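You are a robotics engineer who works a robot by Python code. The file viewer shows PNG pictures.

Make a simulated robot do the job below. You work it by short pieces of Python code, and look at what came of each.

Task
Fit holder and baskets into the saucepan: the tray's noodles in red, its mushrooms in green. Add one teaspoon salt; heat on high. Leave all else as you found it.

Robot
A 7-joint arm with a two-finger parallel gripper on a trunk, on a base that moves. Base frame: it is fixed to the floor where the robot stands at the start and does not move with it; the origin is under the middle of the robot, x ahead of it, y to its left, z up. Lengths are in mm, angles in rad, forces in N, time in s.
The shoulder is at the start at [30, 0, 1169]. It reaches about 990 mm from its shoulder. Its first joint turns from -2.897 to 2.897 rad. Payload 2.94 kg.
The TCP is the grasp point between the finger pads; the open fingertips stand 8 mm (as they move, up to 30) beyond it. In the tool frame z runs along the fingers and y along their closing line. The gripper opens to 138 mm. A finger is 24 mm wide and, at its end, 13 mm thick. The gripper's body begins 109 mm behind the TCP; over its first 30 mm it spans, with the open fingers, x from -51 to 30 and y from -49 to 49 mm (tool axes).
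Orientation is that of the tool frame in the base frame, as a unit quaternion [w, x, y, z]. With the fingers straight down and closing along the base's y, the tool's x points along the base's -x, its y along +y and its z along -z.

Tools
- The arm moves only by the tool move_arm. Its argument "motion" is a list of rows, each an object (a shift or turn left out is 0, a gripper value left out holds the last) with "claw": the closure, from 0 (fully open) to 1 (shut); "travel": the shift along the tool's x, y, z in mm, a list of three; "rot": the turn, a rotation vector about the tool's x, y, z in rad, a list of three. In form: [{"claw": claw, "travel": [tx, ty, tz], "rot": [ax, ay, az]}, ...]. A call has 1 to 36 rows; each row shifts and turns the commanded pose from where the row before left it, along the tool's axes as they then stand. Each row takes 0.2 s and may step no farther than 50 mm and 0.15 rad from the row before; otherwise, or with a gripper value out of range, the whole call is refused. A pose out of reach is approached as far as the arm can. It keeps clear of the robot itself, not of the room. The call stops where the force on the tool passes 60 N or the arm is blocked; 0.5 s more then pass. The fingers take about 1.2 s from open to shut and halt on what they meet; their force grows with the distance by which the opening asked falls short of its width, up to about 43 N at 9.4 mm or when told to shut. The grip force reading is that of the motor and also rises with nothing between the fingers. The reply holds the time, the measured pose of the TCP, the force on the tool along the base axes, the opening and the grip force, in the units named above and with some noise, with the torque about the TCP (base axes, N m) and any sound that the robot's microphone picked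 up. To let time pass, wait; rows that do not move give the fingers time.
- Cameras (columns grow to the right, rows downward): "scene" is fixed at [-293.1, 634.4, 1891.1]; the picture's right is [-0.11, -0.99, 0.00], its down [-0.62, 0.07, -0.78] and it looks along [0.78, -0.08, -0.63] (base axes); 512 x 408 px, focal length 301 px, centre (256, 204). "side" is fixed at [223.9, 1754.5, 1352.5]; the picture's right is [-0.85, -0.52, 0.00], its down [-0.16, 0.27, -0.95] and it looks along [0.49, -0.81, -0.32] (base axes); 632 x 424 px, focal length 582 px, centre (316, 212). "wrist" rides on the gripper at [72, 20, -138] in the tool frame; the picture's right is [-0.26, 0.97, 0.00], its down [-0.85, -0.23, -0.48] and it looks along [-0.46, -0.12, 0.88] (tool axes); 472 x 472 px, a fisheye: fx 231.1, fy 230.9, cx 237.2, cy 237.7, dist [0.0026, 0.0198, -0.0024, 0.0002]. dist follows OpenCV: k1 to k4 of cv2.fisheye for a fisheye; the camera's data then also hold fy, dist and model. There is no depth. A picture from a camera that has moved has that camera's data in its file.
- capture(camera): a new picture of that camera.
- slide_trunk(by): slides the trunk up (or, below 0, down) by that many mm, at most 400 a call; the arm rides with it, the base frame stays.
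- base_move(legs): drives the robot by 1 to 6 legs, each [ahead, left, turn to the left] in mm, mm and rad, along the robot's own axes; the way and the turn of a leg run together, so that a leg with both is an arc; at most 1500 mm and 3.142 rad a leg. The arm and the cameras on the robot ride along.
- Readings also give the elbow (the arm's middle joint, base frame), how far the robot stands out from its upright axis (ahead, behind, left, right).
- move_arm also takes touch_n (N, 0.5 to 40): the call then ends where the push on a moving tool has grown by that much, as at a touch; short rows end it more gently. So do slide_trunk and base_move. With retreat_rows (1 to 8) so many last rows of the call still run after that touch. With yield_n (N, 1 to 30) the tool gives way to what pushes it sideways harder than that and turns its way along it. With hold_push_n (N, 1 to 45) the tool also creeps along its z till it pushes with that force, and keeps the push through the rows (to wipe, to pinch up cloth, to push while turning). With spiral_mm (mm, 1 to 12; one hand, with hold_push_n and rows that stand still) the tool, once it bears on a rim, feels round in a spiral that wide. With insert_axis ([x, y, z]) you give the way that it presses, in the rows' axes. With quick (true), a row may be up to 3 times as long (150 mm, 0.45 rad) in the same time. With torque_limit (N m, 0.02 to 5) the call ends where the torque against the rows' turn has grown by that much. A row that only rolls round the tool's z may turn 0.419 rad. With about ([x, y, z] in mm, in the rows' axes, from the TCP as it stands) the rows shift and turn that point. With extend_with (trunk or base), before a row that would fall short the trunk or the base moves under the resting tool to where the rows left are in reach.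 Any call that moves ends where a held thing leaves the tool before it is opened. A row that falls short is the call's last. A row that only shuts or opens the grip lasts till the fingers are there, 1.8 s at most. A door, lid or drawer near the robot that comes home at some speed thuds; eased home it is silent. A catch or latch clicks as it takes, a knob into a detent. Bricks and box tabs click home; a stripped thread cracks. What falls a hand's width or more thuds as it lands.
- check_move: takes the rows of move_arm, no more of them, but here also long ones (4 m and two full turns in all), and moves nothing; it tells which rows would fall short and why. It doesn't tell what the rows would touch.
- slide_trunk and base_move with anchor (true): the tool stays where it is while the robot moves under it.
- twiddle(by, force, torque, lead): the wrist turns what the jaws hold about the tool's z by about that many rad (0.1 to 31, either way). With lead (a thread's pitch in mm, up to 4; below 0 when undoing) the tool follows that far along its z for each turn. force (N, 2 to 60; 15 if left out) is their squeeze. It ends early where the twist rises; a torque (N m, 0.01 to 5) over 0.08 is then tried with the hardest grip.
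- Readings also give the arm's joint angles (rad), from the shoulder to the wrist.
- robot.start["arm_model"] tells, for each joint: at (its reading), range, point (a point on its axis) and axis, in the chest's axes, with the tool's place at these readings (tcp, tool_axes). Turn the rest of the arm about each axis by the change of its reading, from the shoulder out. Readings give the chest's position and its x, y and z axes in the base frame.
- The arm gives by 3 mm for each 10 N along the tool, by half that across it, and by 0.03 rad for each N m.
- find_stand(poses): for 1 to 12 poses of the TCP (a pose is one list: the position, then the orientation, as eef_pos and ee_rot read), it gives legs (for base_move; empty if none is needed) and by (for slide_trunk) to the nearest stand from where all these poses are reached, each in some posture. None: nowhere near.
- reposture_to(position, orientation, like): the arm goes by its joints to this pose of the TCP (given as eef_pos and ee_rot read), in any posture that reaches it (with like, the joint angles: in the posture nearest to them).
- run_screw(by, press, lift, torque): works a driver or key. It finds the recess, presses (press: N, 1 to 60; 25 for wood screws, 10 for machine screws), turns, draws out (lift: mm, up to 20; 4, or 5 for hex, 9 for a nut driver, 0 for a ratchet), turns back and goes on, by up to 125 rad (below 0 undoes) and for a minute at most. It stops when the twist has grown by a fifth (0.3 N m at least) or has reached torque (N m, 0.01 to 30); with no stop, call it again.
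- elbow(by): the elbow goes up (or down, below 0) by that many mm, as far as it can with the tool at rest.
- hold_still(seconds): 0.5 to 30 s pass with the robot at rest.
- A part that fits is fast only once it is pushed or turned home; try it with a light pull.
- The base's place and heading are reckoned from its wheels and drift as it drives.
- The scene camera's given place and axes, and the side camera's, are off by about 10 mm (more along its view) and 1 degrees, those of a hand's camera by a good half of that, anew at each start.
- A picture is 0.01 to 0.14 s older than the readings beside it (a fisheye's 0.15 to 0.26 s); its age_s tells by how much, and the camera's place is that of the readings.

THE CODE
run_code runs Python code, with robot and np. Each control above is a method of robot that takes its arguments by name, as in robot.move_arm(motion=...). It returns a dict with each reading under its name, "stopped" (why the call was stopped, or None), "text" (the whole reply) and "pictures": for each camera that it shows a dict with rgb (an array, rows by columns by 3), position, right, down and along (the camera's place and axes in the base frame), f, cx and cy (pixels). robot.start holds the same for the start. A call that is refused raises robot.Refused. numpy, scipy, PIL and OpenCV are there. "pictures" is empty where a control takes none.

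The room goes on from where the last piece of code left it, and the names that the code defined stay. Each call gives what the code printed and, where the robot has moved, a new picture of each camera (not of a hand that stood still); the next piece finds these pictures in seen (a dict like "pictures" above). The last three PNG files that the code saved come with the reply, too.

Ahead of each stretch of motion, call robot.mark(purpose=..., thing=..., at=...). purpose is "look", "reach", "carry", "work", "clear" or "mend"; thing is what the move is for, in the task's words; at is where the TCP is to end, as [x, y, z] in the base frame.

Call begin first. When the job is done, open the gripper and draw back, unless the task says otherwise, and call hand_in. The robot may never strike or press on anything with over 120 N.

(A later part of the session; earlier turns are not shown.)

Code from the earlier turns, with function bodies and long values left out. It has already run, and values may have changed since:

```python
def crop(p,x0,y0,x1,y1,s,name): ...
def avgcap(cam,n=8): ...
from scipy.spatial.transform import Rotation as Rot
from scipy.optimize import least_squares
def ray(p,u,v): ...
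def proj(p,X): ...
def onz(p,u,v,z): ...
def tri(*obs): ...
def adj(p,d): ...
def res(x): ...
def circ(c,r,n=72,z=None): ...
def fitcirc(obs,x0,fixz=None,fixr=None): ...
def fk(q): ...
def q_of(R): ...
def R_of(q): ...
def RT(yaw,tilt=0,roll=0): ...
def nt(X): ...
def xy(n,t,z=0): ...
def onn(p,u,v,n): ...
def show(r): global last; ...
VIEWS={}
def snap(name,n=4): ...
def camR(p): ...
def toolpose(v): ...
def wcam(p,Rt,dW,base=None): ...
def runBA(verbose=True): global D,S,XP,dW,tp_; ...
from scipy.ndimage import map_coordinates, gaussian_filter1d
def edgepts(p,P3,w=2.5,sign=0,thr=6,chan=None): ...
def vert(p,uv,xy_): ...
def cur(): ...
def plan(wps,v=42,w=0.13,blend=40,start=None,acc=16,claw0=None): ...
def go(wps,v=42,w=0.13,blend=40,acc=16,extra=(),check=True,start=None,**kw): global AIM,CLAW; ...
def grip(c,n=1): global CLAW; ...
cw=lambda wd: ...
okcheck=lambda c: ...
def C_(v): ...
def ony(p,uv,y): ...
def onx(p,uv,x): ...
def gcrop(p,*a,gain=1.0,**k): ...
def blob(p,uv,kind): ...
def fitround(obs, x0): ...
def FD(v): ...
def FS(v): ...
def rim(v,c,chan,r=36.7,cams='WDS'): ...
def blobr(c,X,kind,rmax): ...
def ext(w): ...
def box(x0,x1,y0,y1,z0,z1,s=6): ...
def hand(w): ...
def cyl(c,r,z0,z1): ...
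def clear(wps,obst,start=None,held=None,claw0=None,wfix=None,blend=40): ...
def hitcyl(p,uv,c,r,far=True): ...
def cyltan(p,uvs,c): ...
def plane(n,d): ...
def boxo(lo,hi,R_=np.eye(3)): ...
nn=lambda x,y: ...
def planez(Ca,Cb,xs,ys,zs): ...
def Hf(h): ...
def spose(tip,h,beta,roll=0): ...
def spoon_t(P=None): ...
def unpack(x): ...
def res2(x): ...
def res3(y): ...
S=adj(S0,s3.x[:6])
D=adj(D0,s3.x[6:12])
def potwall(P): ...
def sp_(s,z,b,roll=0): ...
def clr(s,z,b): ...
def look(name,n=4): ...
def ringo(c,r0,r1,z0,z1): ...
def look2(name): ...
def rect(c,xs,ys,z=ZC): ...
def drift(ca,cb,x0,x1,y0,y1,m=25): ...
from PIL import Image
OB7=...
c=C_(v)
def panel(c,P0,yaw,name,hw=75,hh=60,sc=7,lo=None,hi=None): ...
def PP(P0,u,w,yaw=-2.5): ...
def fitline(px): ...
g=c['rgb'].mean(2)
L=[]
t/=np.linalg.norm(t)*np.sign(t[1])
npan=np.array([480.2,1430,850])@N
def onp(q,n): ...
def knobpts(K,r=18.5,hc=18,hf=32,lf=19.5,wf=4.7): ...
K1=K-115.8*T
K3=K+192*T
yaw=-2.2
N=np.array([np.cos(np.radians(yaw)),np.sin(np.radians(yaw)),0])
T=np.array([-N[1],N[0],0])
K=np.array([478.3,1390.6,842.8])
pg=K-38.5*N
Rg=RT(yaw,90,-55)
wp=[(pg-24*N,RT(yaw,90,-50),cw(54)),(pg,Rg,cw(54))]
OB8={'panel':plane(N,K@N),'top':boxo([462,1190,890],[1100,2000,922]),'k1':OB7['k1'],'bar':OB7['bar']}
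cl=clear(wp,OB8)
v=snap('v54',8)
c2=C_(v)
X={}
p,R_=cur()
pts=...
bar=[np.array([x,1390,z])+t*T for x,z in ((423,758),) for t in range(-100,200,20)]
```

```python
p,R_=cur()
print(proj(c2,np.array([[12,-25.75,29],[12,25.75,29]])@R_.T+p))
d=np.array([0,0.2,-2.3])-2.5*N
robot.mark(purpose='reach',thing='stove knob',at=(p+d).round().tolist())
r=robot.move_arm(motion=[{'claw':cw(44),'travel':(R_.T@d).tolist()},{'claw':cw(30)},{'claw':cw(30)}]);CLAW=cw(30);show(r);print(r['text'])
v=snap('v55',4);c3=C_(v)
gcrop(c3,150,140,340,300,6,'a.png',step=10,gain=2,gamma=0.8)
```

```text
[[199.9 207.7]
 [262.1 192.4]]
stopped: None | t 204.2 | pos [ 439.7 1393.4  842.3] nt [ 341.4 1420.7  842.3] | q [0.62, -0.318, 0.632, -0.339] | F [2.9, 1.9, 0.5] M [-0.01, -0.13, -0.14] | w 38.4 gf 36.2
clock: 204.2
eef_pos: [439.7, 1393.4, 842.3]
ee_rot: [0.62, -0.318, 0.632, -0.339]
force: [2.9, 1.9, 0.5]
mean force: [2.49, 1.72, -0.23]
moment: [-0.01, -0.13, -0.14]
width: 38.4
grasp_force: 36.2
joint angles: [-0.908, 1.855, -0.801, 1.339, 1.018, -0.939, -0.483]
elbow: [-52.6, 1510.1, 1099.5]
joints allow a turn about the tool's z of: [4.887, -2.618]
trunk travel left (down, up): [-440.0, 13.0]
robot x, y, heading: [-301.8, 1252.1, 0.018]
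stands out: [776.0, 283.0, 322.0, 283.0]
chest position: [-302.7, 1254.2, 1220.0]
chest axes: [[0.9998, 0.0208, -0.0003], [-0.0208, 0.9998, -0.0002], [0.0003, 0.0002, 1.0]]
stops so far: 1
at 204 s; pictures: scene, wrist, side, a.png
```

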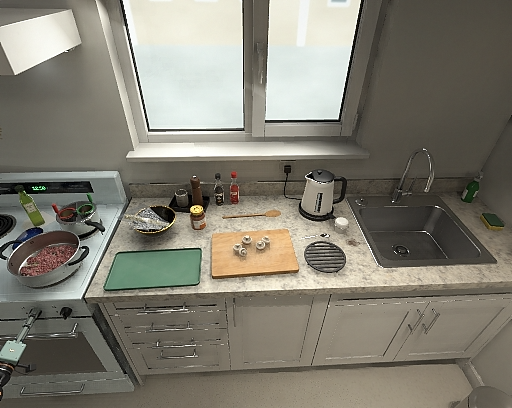

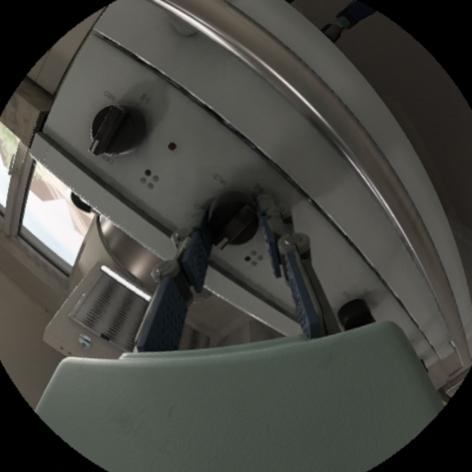

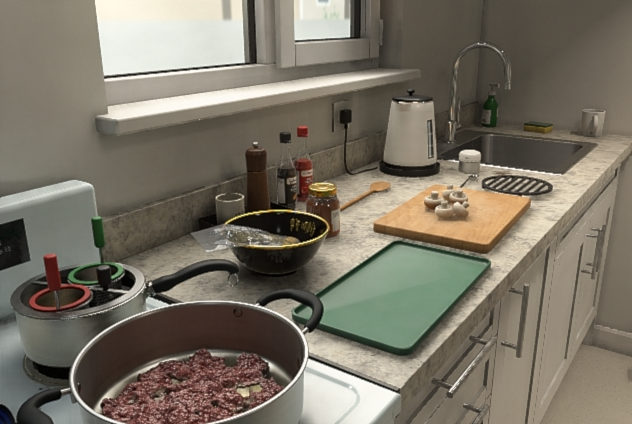

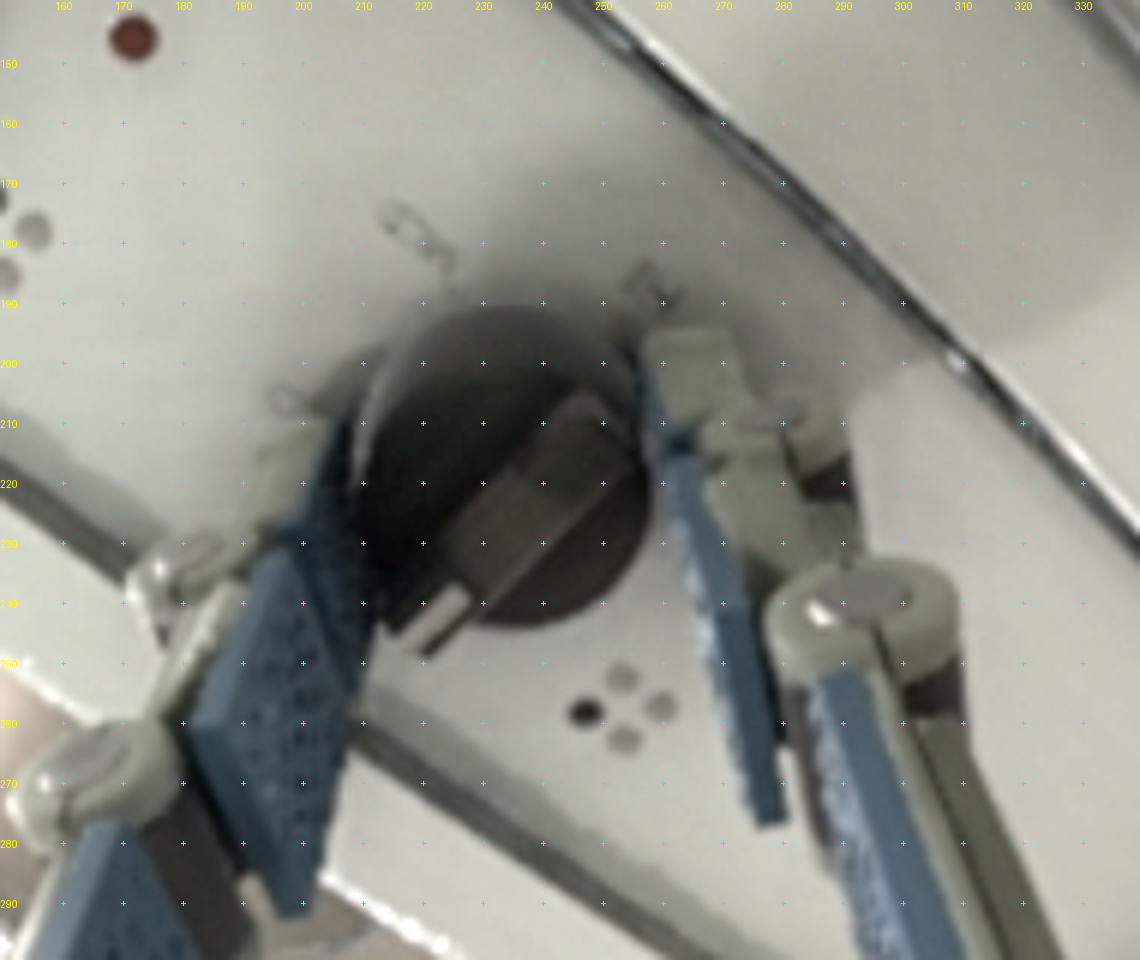

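```python
p,R_=cur()
stp=np.array([0.02,0.03,0.05,0.08,0.14,0.2]+[0.25]*8+[0.22,0.17,0.11,0.07,0.035,0.015]);stp*=np.pi/stp.sum()
rows=[{'claw':CLAW,'rot':[0,0,float(a)]} for a in stp]
ck=robot.check_move(motion=rows);print(ck['text'])
if okcheck(ck):
    robot.mark(purpose='work',thing='stove knob',at=p.round().tolist())
    r=robot.move_arm(motion=rows,torque_limit=0.5);show(r);print(r['text'])
    print('rolled',np.degrees(Rot.from_matrix(R_.T@cur()[1]).as_rotvec()))
    v=snap('v56',8);c4=C_(v)
    gcrop(c4,130,120,350,310,5,'a.png',step=0,gain=1.5,gamma=0.8)
    panel(c4,[474,1391,842.5],-2.2,'b.png')
```

```text
every row is in reach
stopped: stopped in row 20: the torque grew by the amount asked; the commanded pose is now the measured one | t 208.9 | pos [ 440.  1391.6  840. ] nt [ 341.9 1418.9  840. ] | q [0.343, 0.634, 0.321, 0.615] | F [0.8, -1.3, 0.4] M [-0.1, -0.31, -0.27] | w 38.8 gf 36.7
clock: 208.9
eef_pos: [440.0, 1391.6, 840.0]
ee_rot: [0.343, 0.634, 0.321, 0.615]
force: [0.8, -1.3, 0.4]
moment: [-0.1, -0.31, -0.27]
width: 38.8
grasp_force: 36.7
joint angles: [-0.408, 1.599, -0.129, 1.342, 0.483, -1.325, 2.185]
elbow: [55.7, 1398.0, 1177.9]
joints allow a turn about the tool's z of: [1.745, -5.76]
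trunk travel left (down, up): [-440.0, 14.0]
robot x, y, heading: [-301.8, 1252.1, 0.018]
stands out: [776.0, 283.0, 283.0, 283.0]
chest position: [-302.7, 1254.0, 1220.1]
chest axes: [[0.9998, 0.0209, -0.0004], [-0.0209, 0.9998, 0.0], [0.0004, 0.0, 1.0]]
stops so far: 1
stopped in row 20: the torque grew by the amount asked; the commanded pose is now the measured one
rolled [  0.8   0.2 179.4]
at 209 s; pictures: scene, wrist, side, a.png, b.png
```

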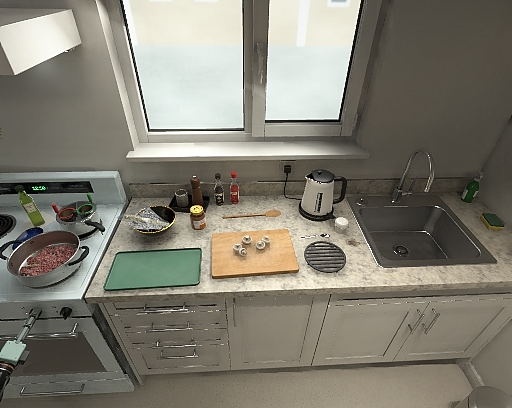

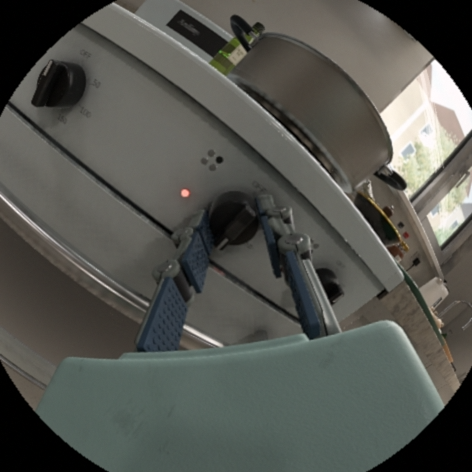

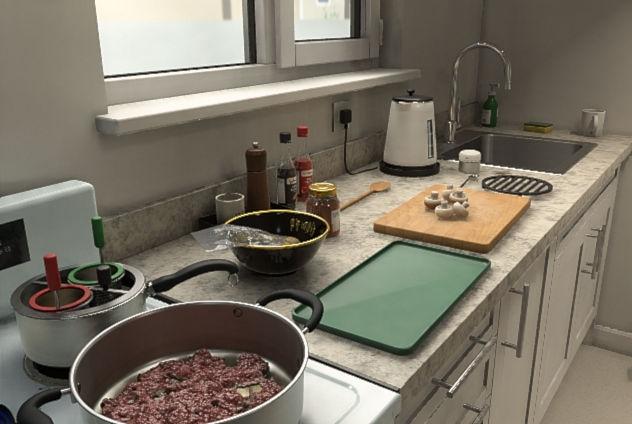

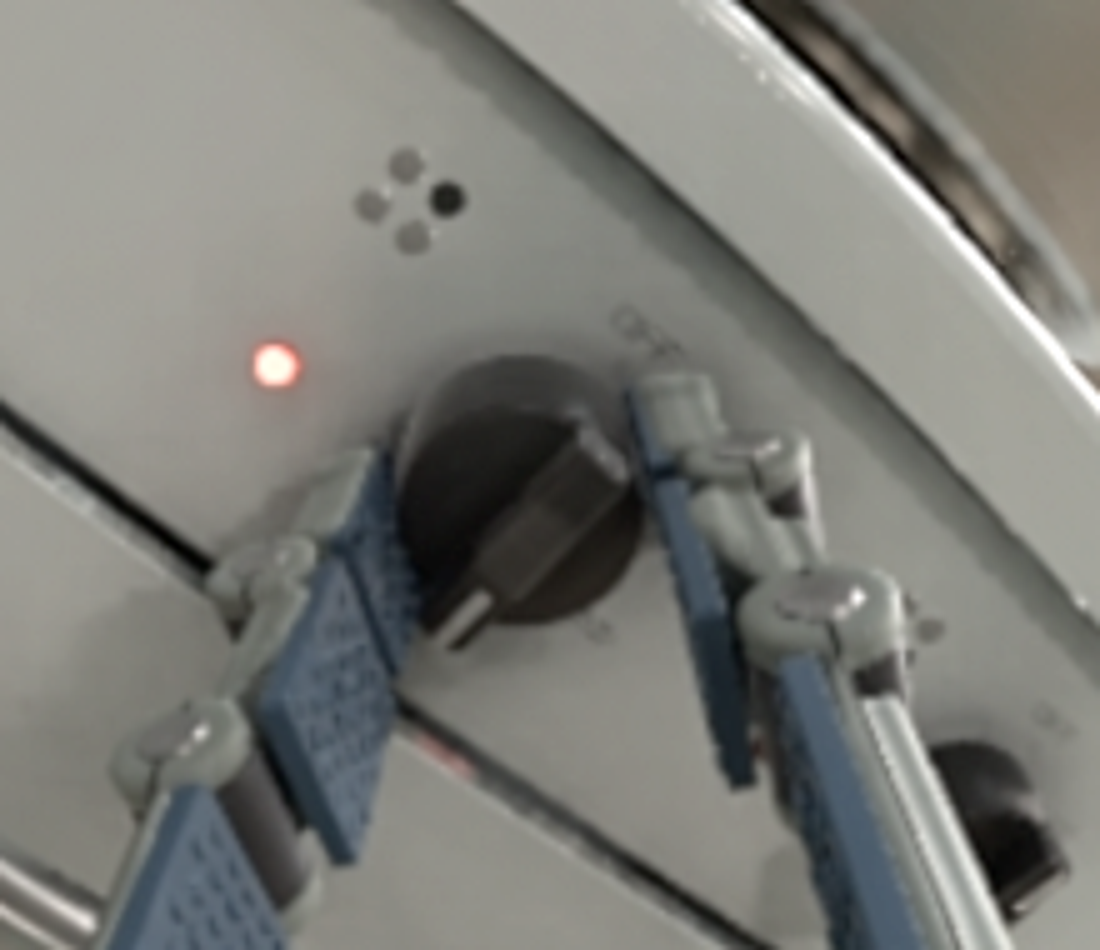

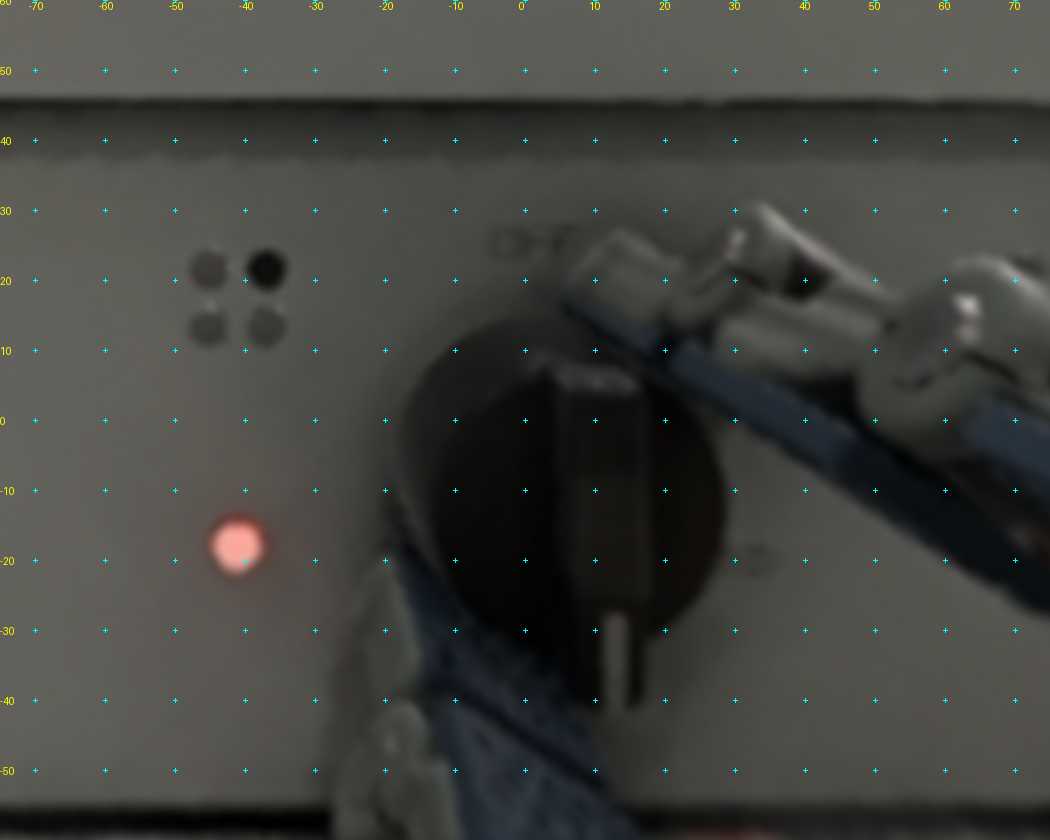

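```python
p,R_=cur()
wp=[(p-55*N,R_,cw(60)),(p-150*N+np.array([0,0,70]),R_,cw(110))]
rows,_=plan(wp,claw0=cw(58));ck=robot.check_move(motion=rows);print(ck['text'])
if okcheck(ck):
    robot.mark(purpose='clear',thing='stove knob',at=wp[-1][0].round().tolist())
    r=grip(cw(58))
    if r['width']>50:
        r=go(wp)
        v=snap('v57',8);c5=C_(v)
        panel(c5,[474,1420,842.5],-2.2,'a.png',lo=10,hi=170,hw=230,hh=70,sc=3.5)
        a=np.hstack([S['rgb'][160:340,0:370],v['S']['rgb'][160:340,0:370]][:1]);b=v['S']['rgb'][160:340,0:370]
        Image.fromarray(np.vstack([a,b]).astype(np.uint8)).resize((370*4,360*4),Image.BICUBIC).save('b.png')
        Image.fromarray(v['D']['rgb'].astype(np.uint8)).crop((0,120,340,424)).resize((340*4,304*4),Image.BICUBIC).save('c.png')
```

```text
every row is in reach
stopped: None | t 209.4 | pos [ 439.6 1392.   841.6] nt [ 341.4 1419.3  841.6] | q [0.342, 0.633, 0.321, 0.616] | F [0.0, -0.3, 0.8] M [0.02, 0.02, 0.0] | w 58.3 gf 0.1
['mean force: [0.16, -0.14, -0.48]', "joints allow a turn about the tool's z of: [1.745, -5.76]", 'stops so far: 1']
7 rows; every row is in reach
stopped: None | t 211.3 | pos [ 288.9 1398.   910.6] nt [ 190.7 1414.7  910.6] | q [0.341, 0.633, 0.323, 0.615] | F [0.0, 0.3, -0.4] M [0.03, 0.03, 0.0] | w 109.6 gf 0.1
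["joints allow a turn about the tool's z of: [2.094, -5.585]", 'stops so far: 1']
  err [-1.   1.2  0.8] [-0.01  0.05  0.36] joints [-0.51, 1.351, -0.038, 1.977, 0.56, -1.7, 2.295]
at 211 s; pictures: scene, wrist, side, a.png, b.png, c.png
```

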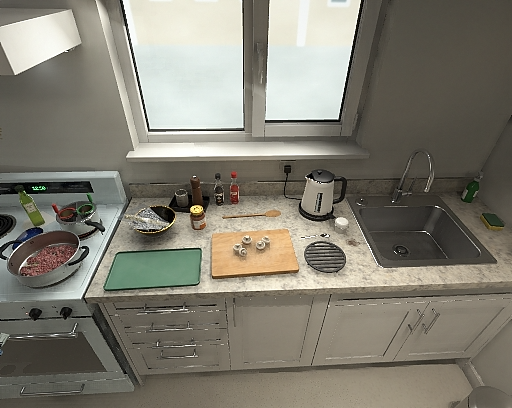

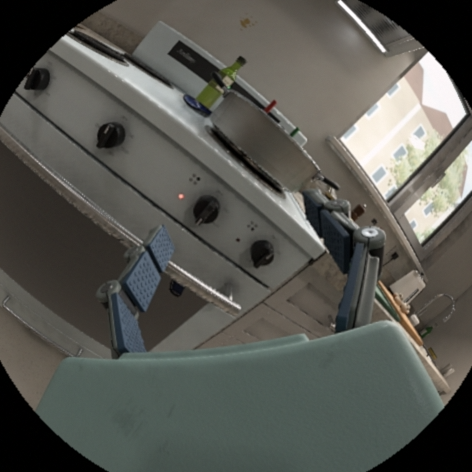

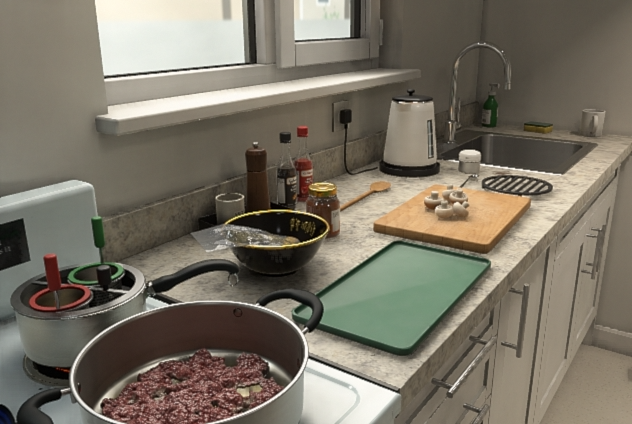

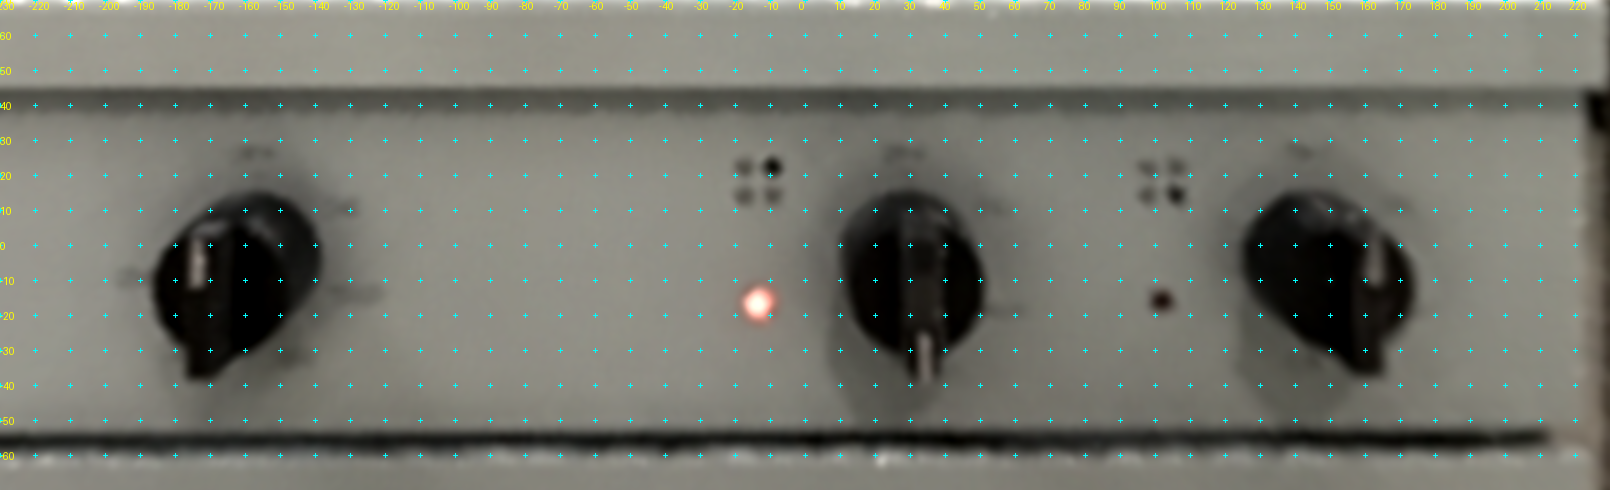

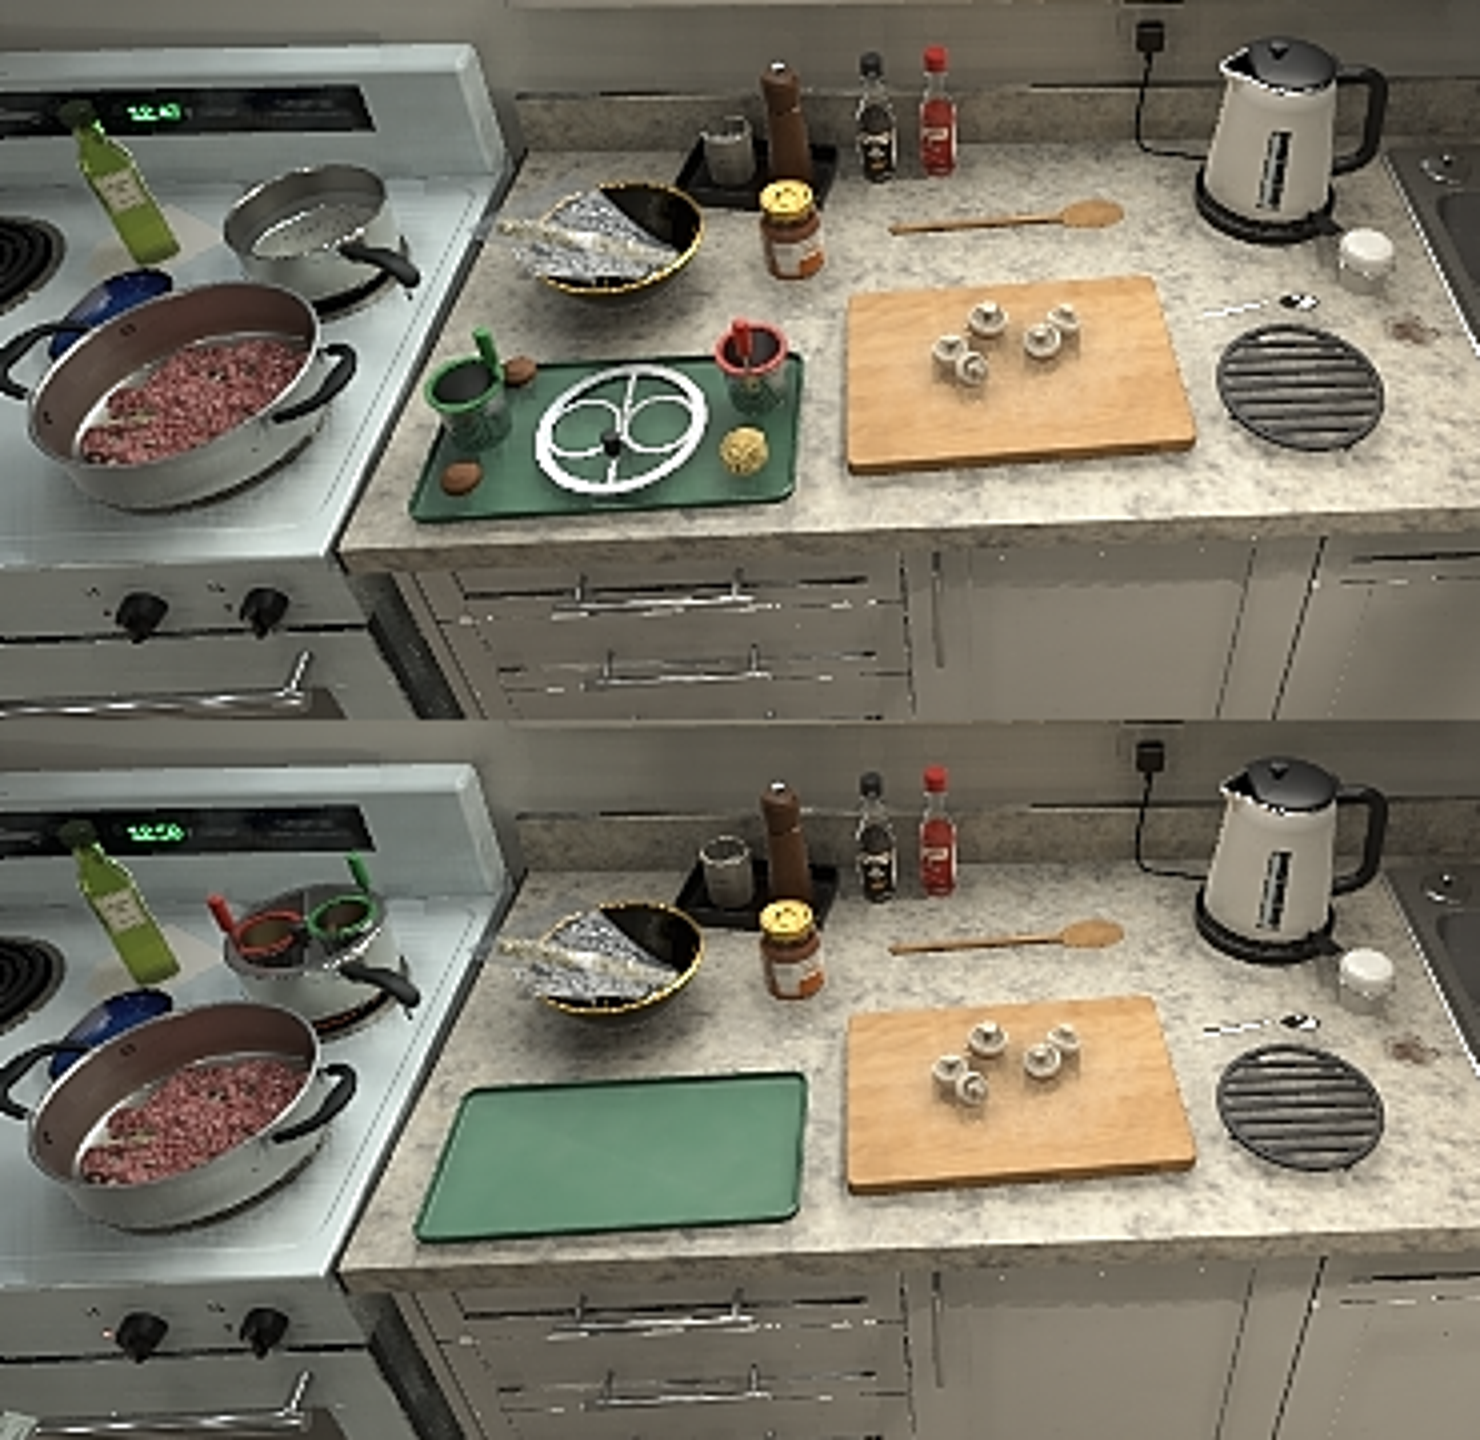

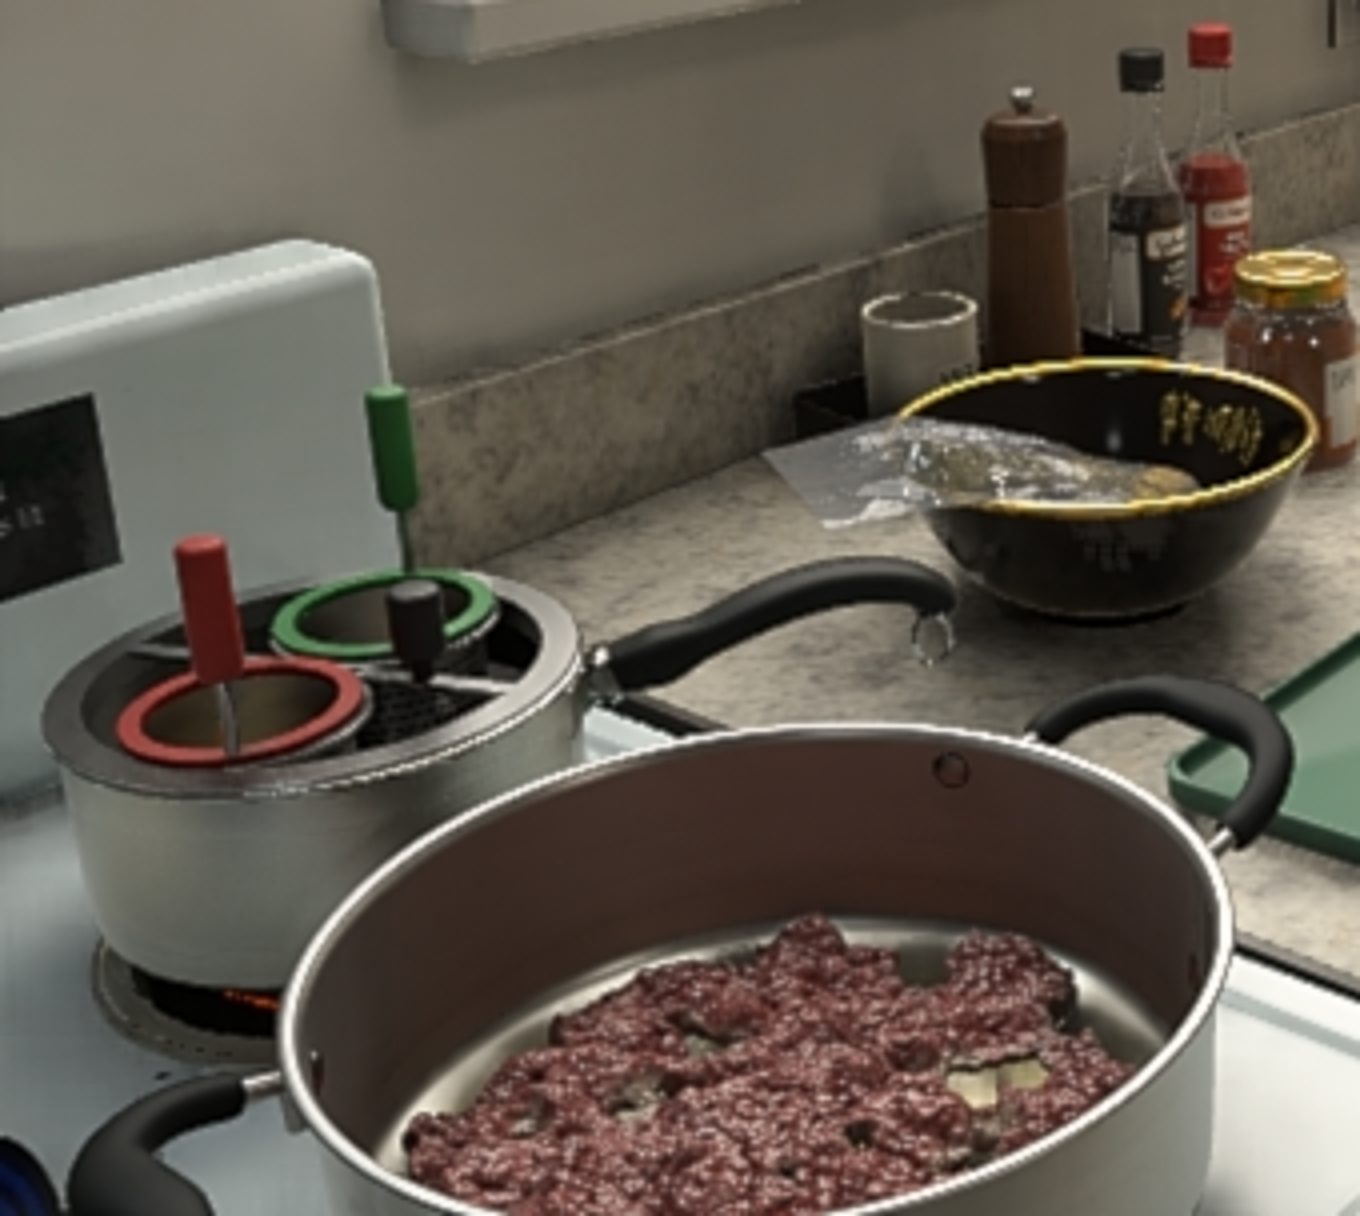

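```python
v=VIEWS['v57']
A=np.hstack([D['rgb'][180:235,200:260],v['D']['rgb'][180:235,200:260]]);Image.fromarray(np.clip(A*1.8,0,255).astype(np.uint8)).resize((120*12,55*12),Image.BICUBIC).save('a.png')
gcrop(C_(VIEWS['v28']),160,120,310,280,6,'b.png',gain=1.6,gamma=0.8)
gcrop(C_(VIEWS['v51']),195,110,275,200,11,'c.png',gain=1.8,gamma=0.8)
```

```text
at 211 s; pictures: a.png, b.png, c.png
```

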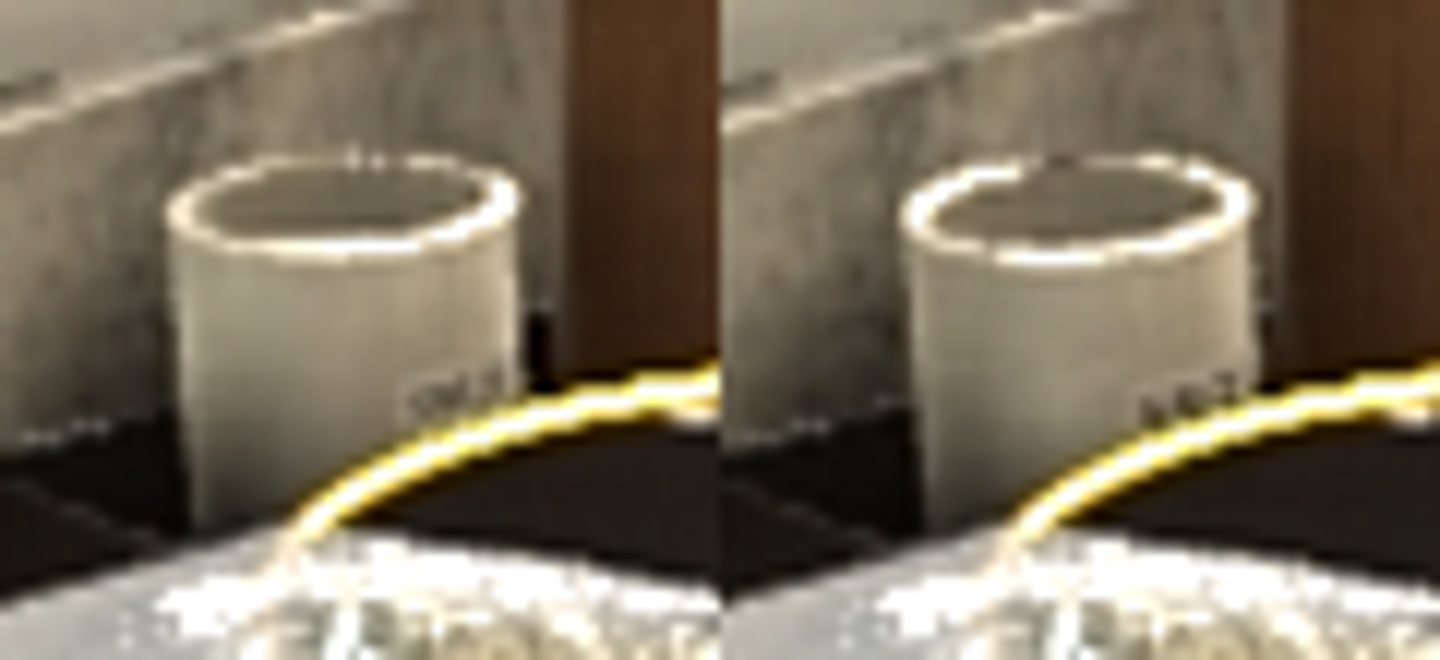

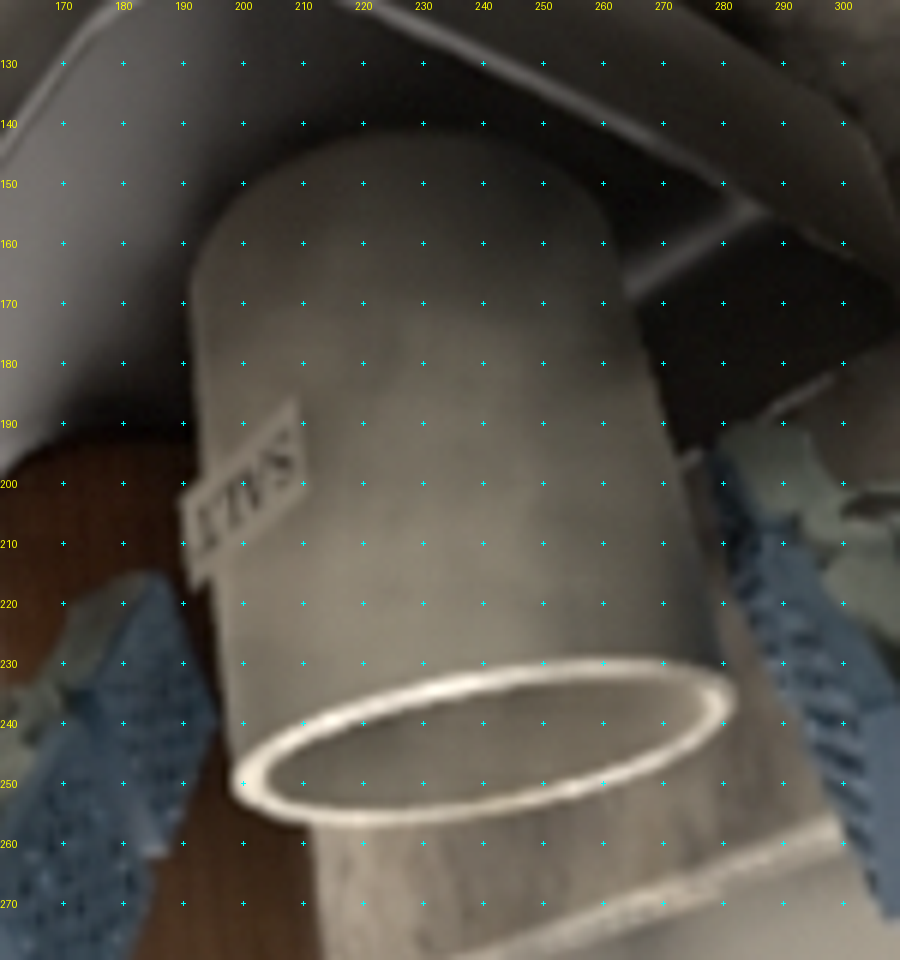

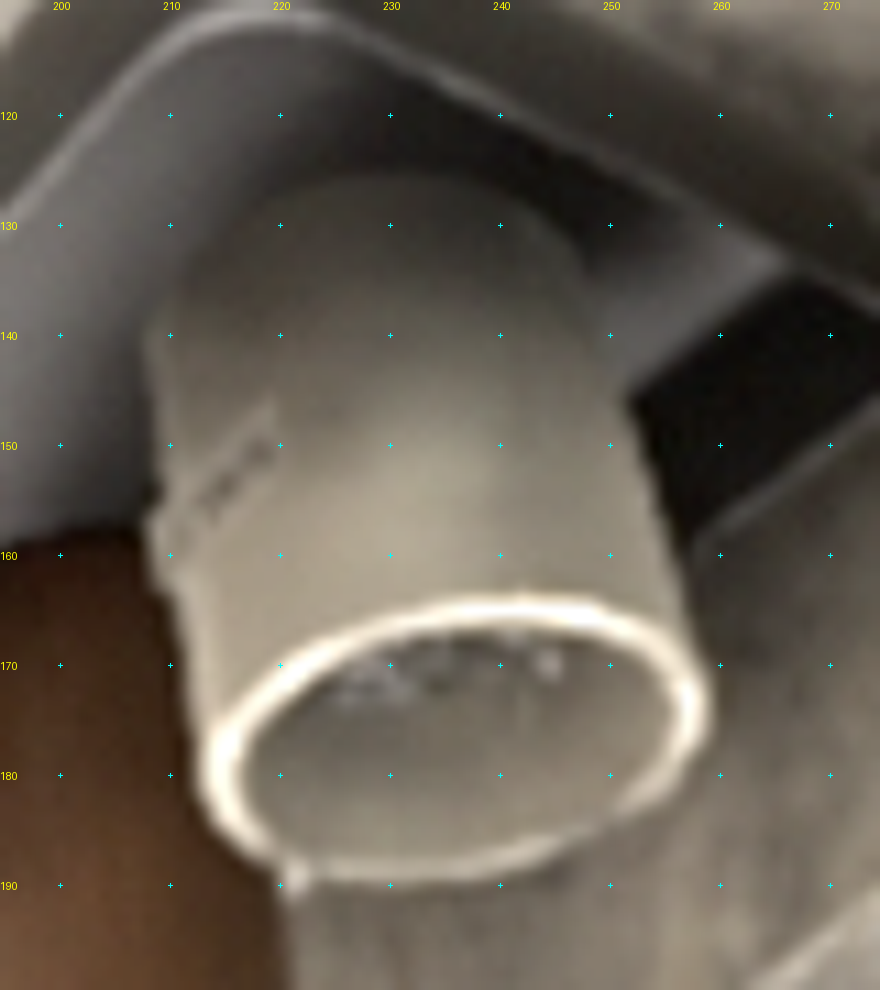

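Request:
hand_in()

```text
Handed in.
```

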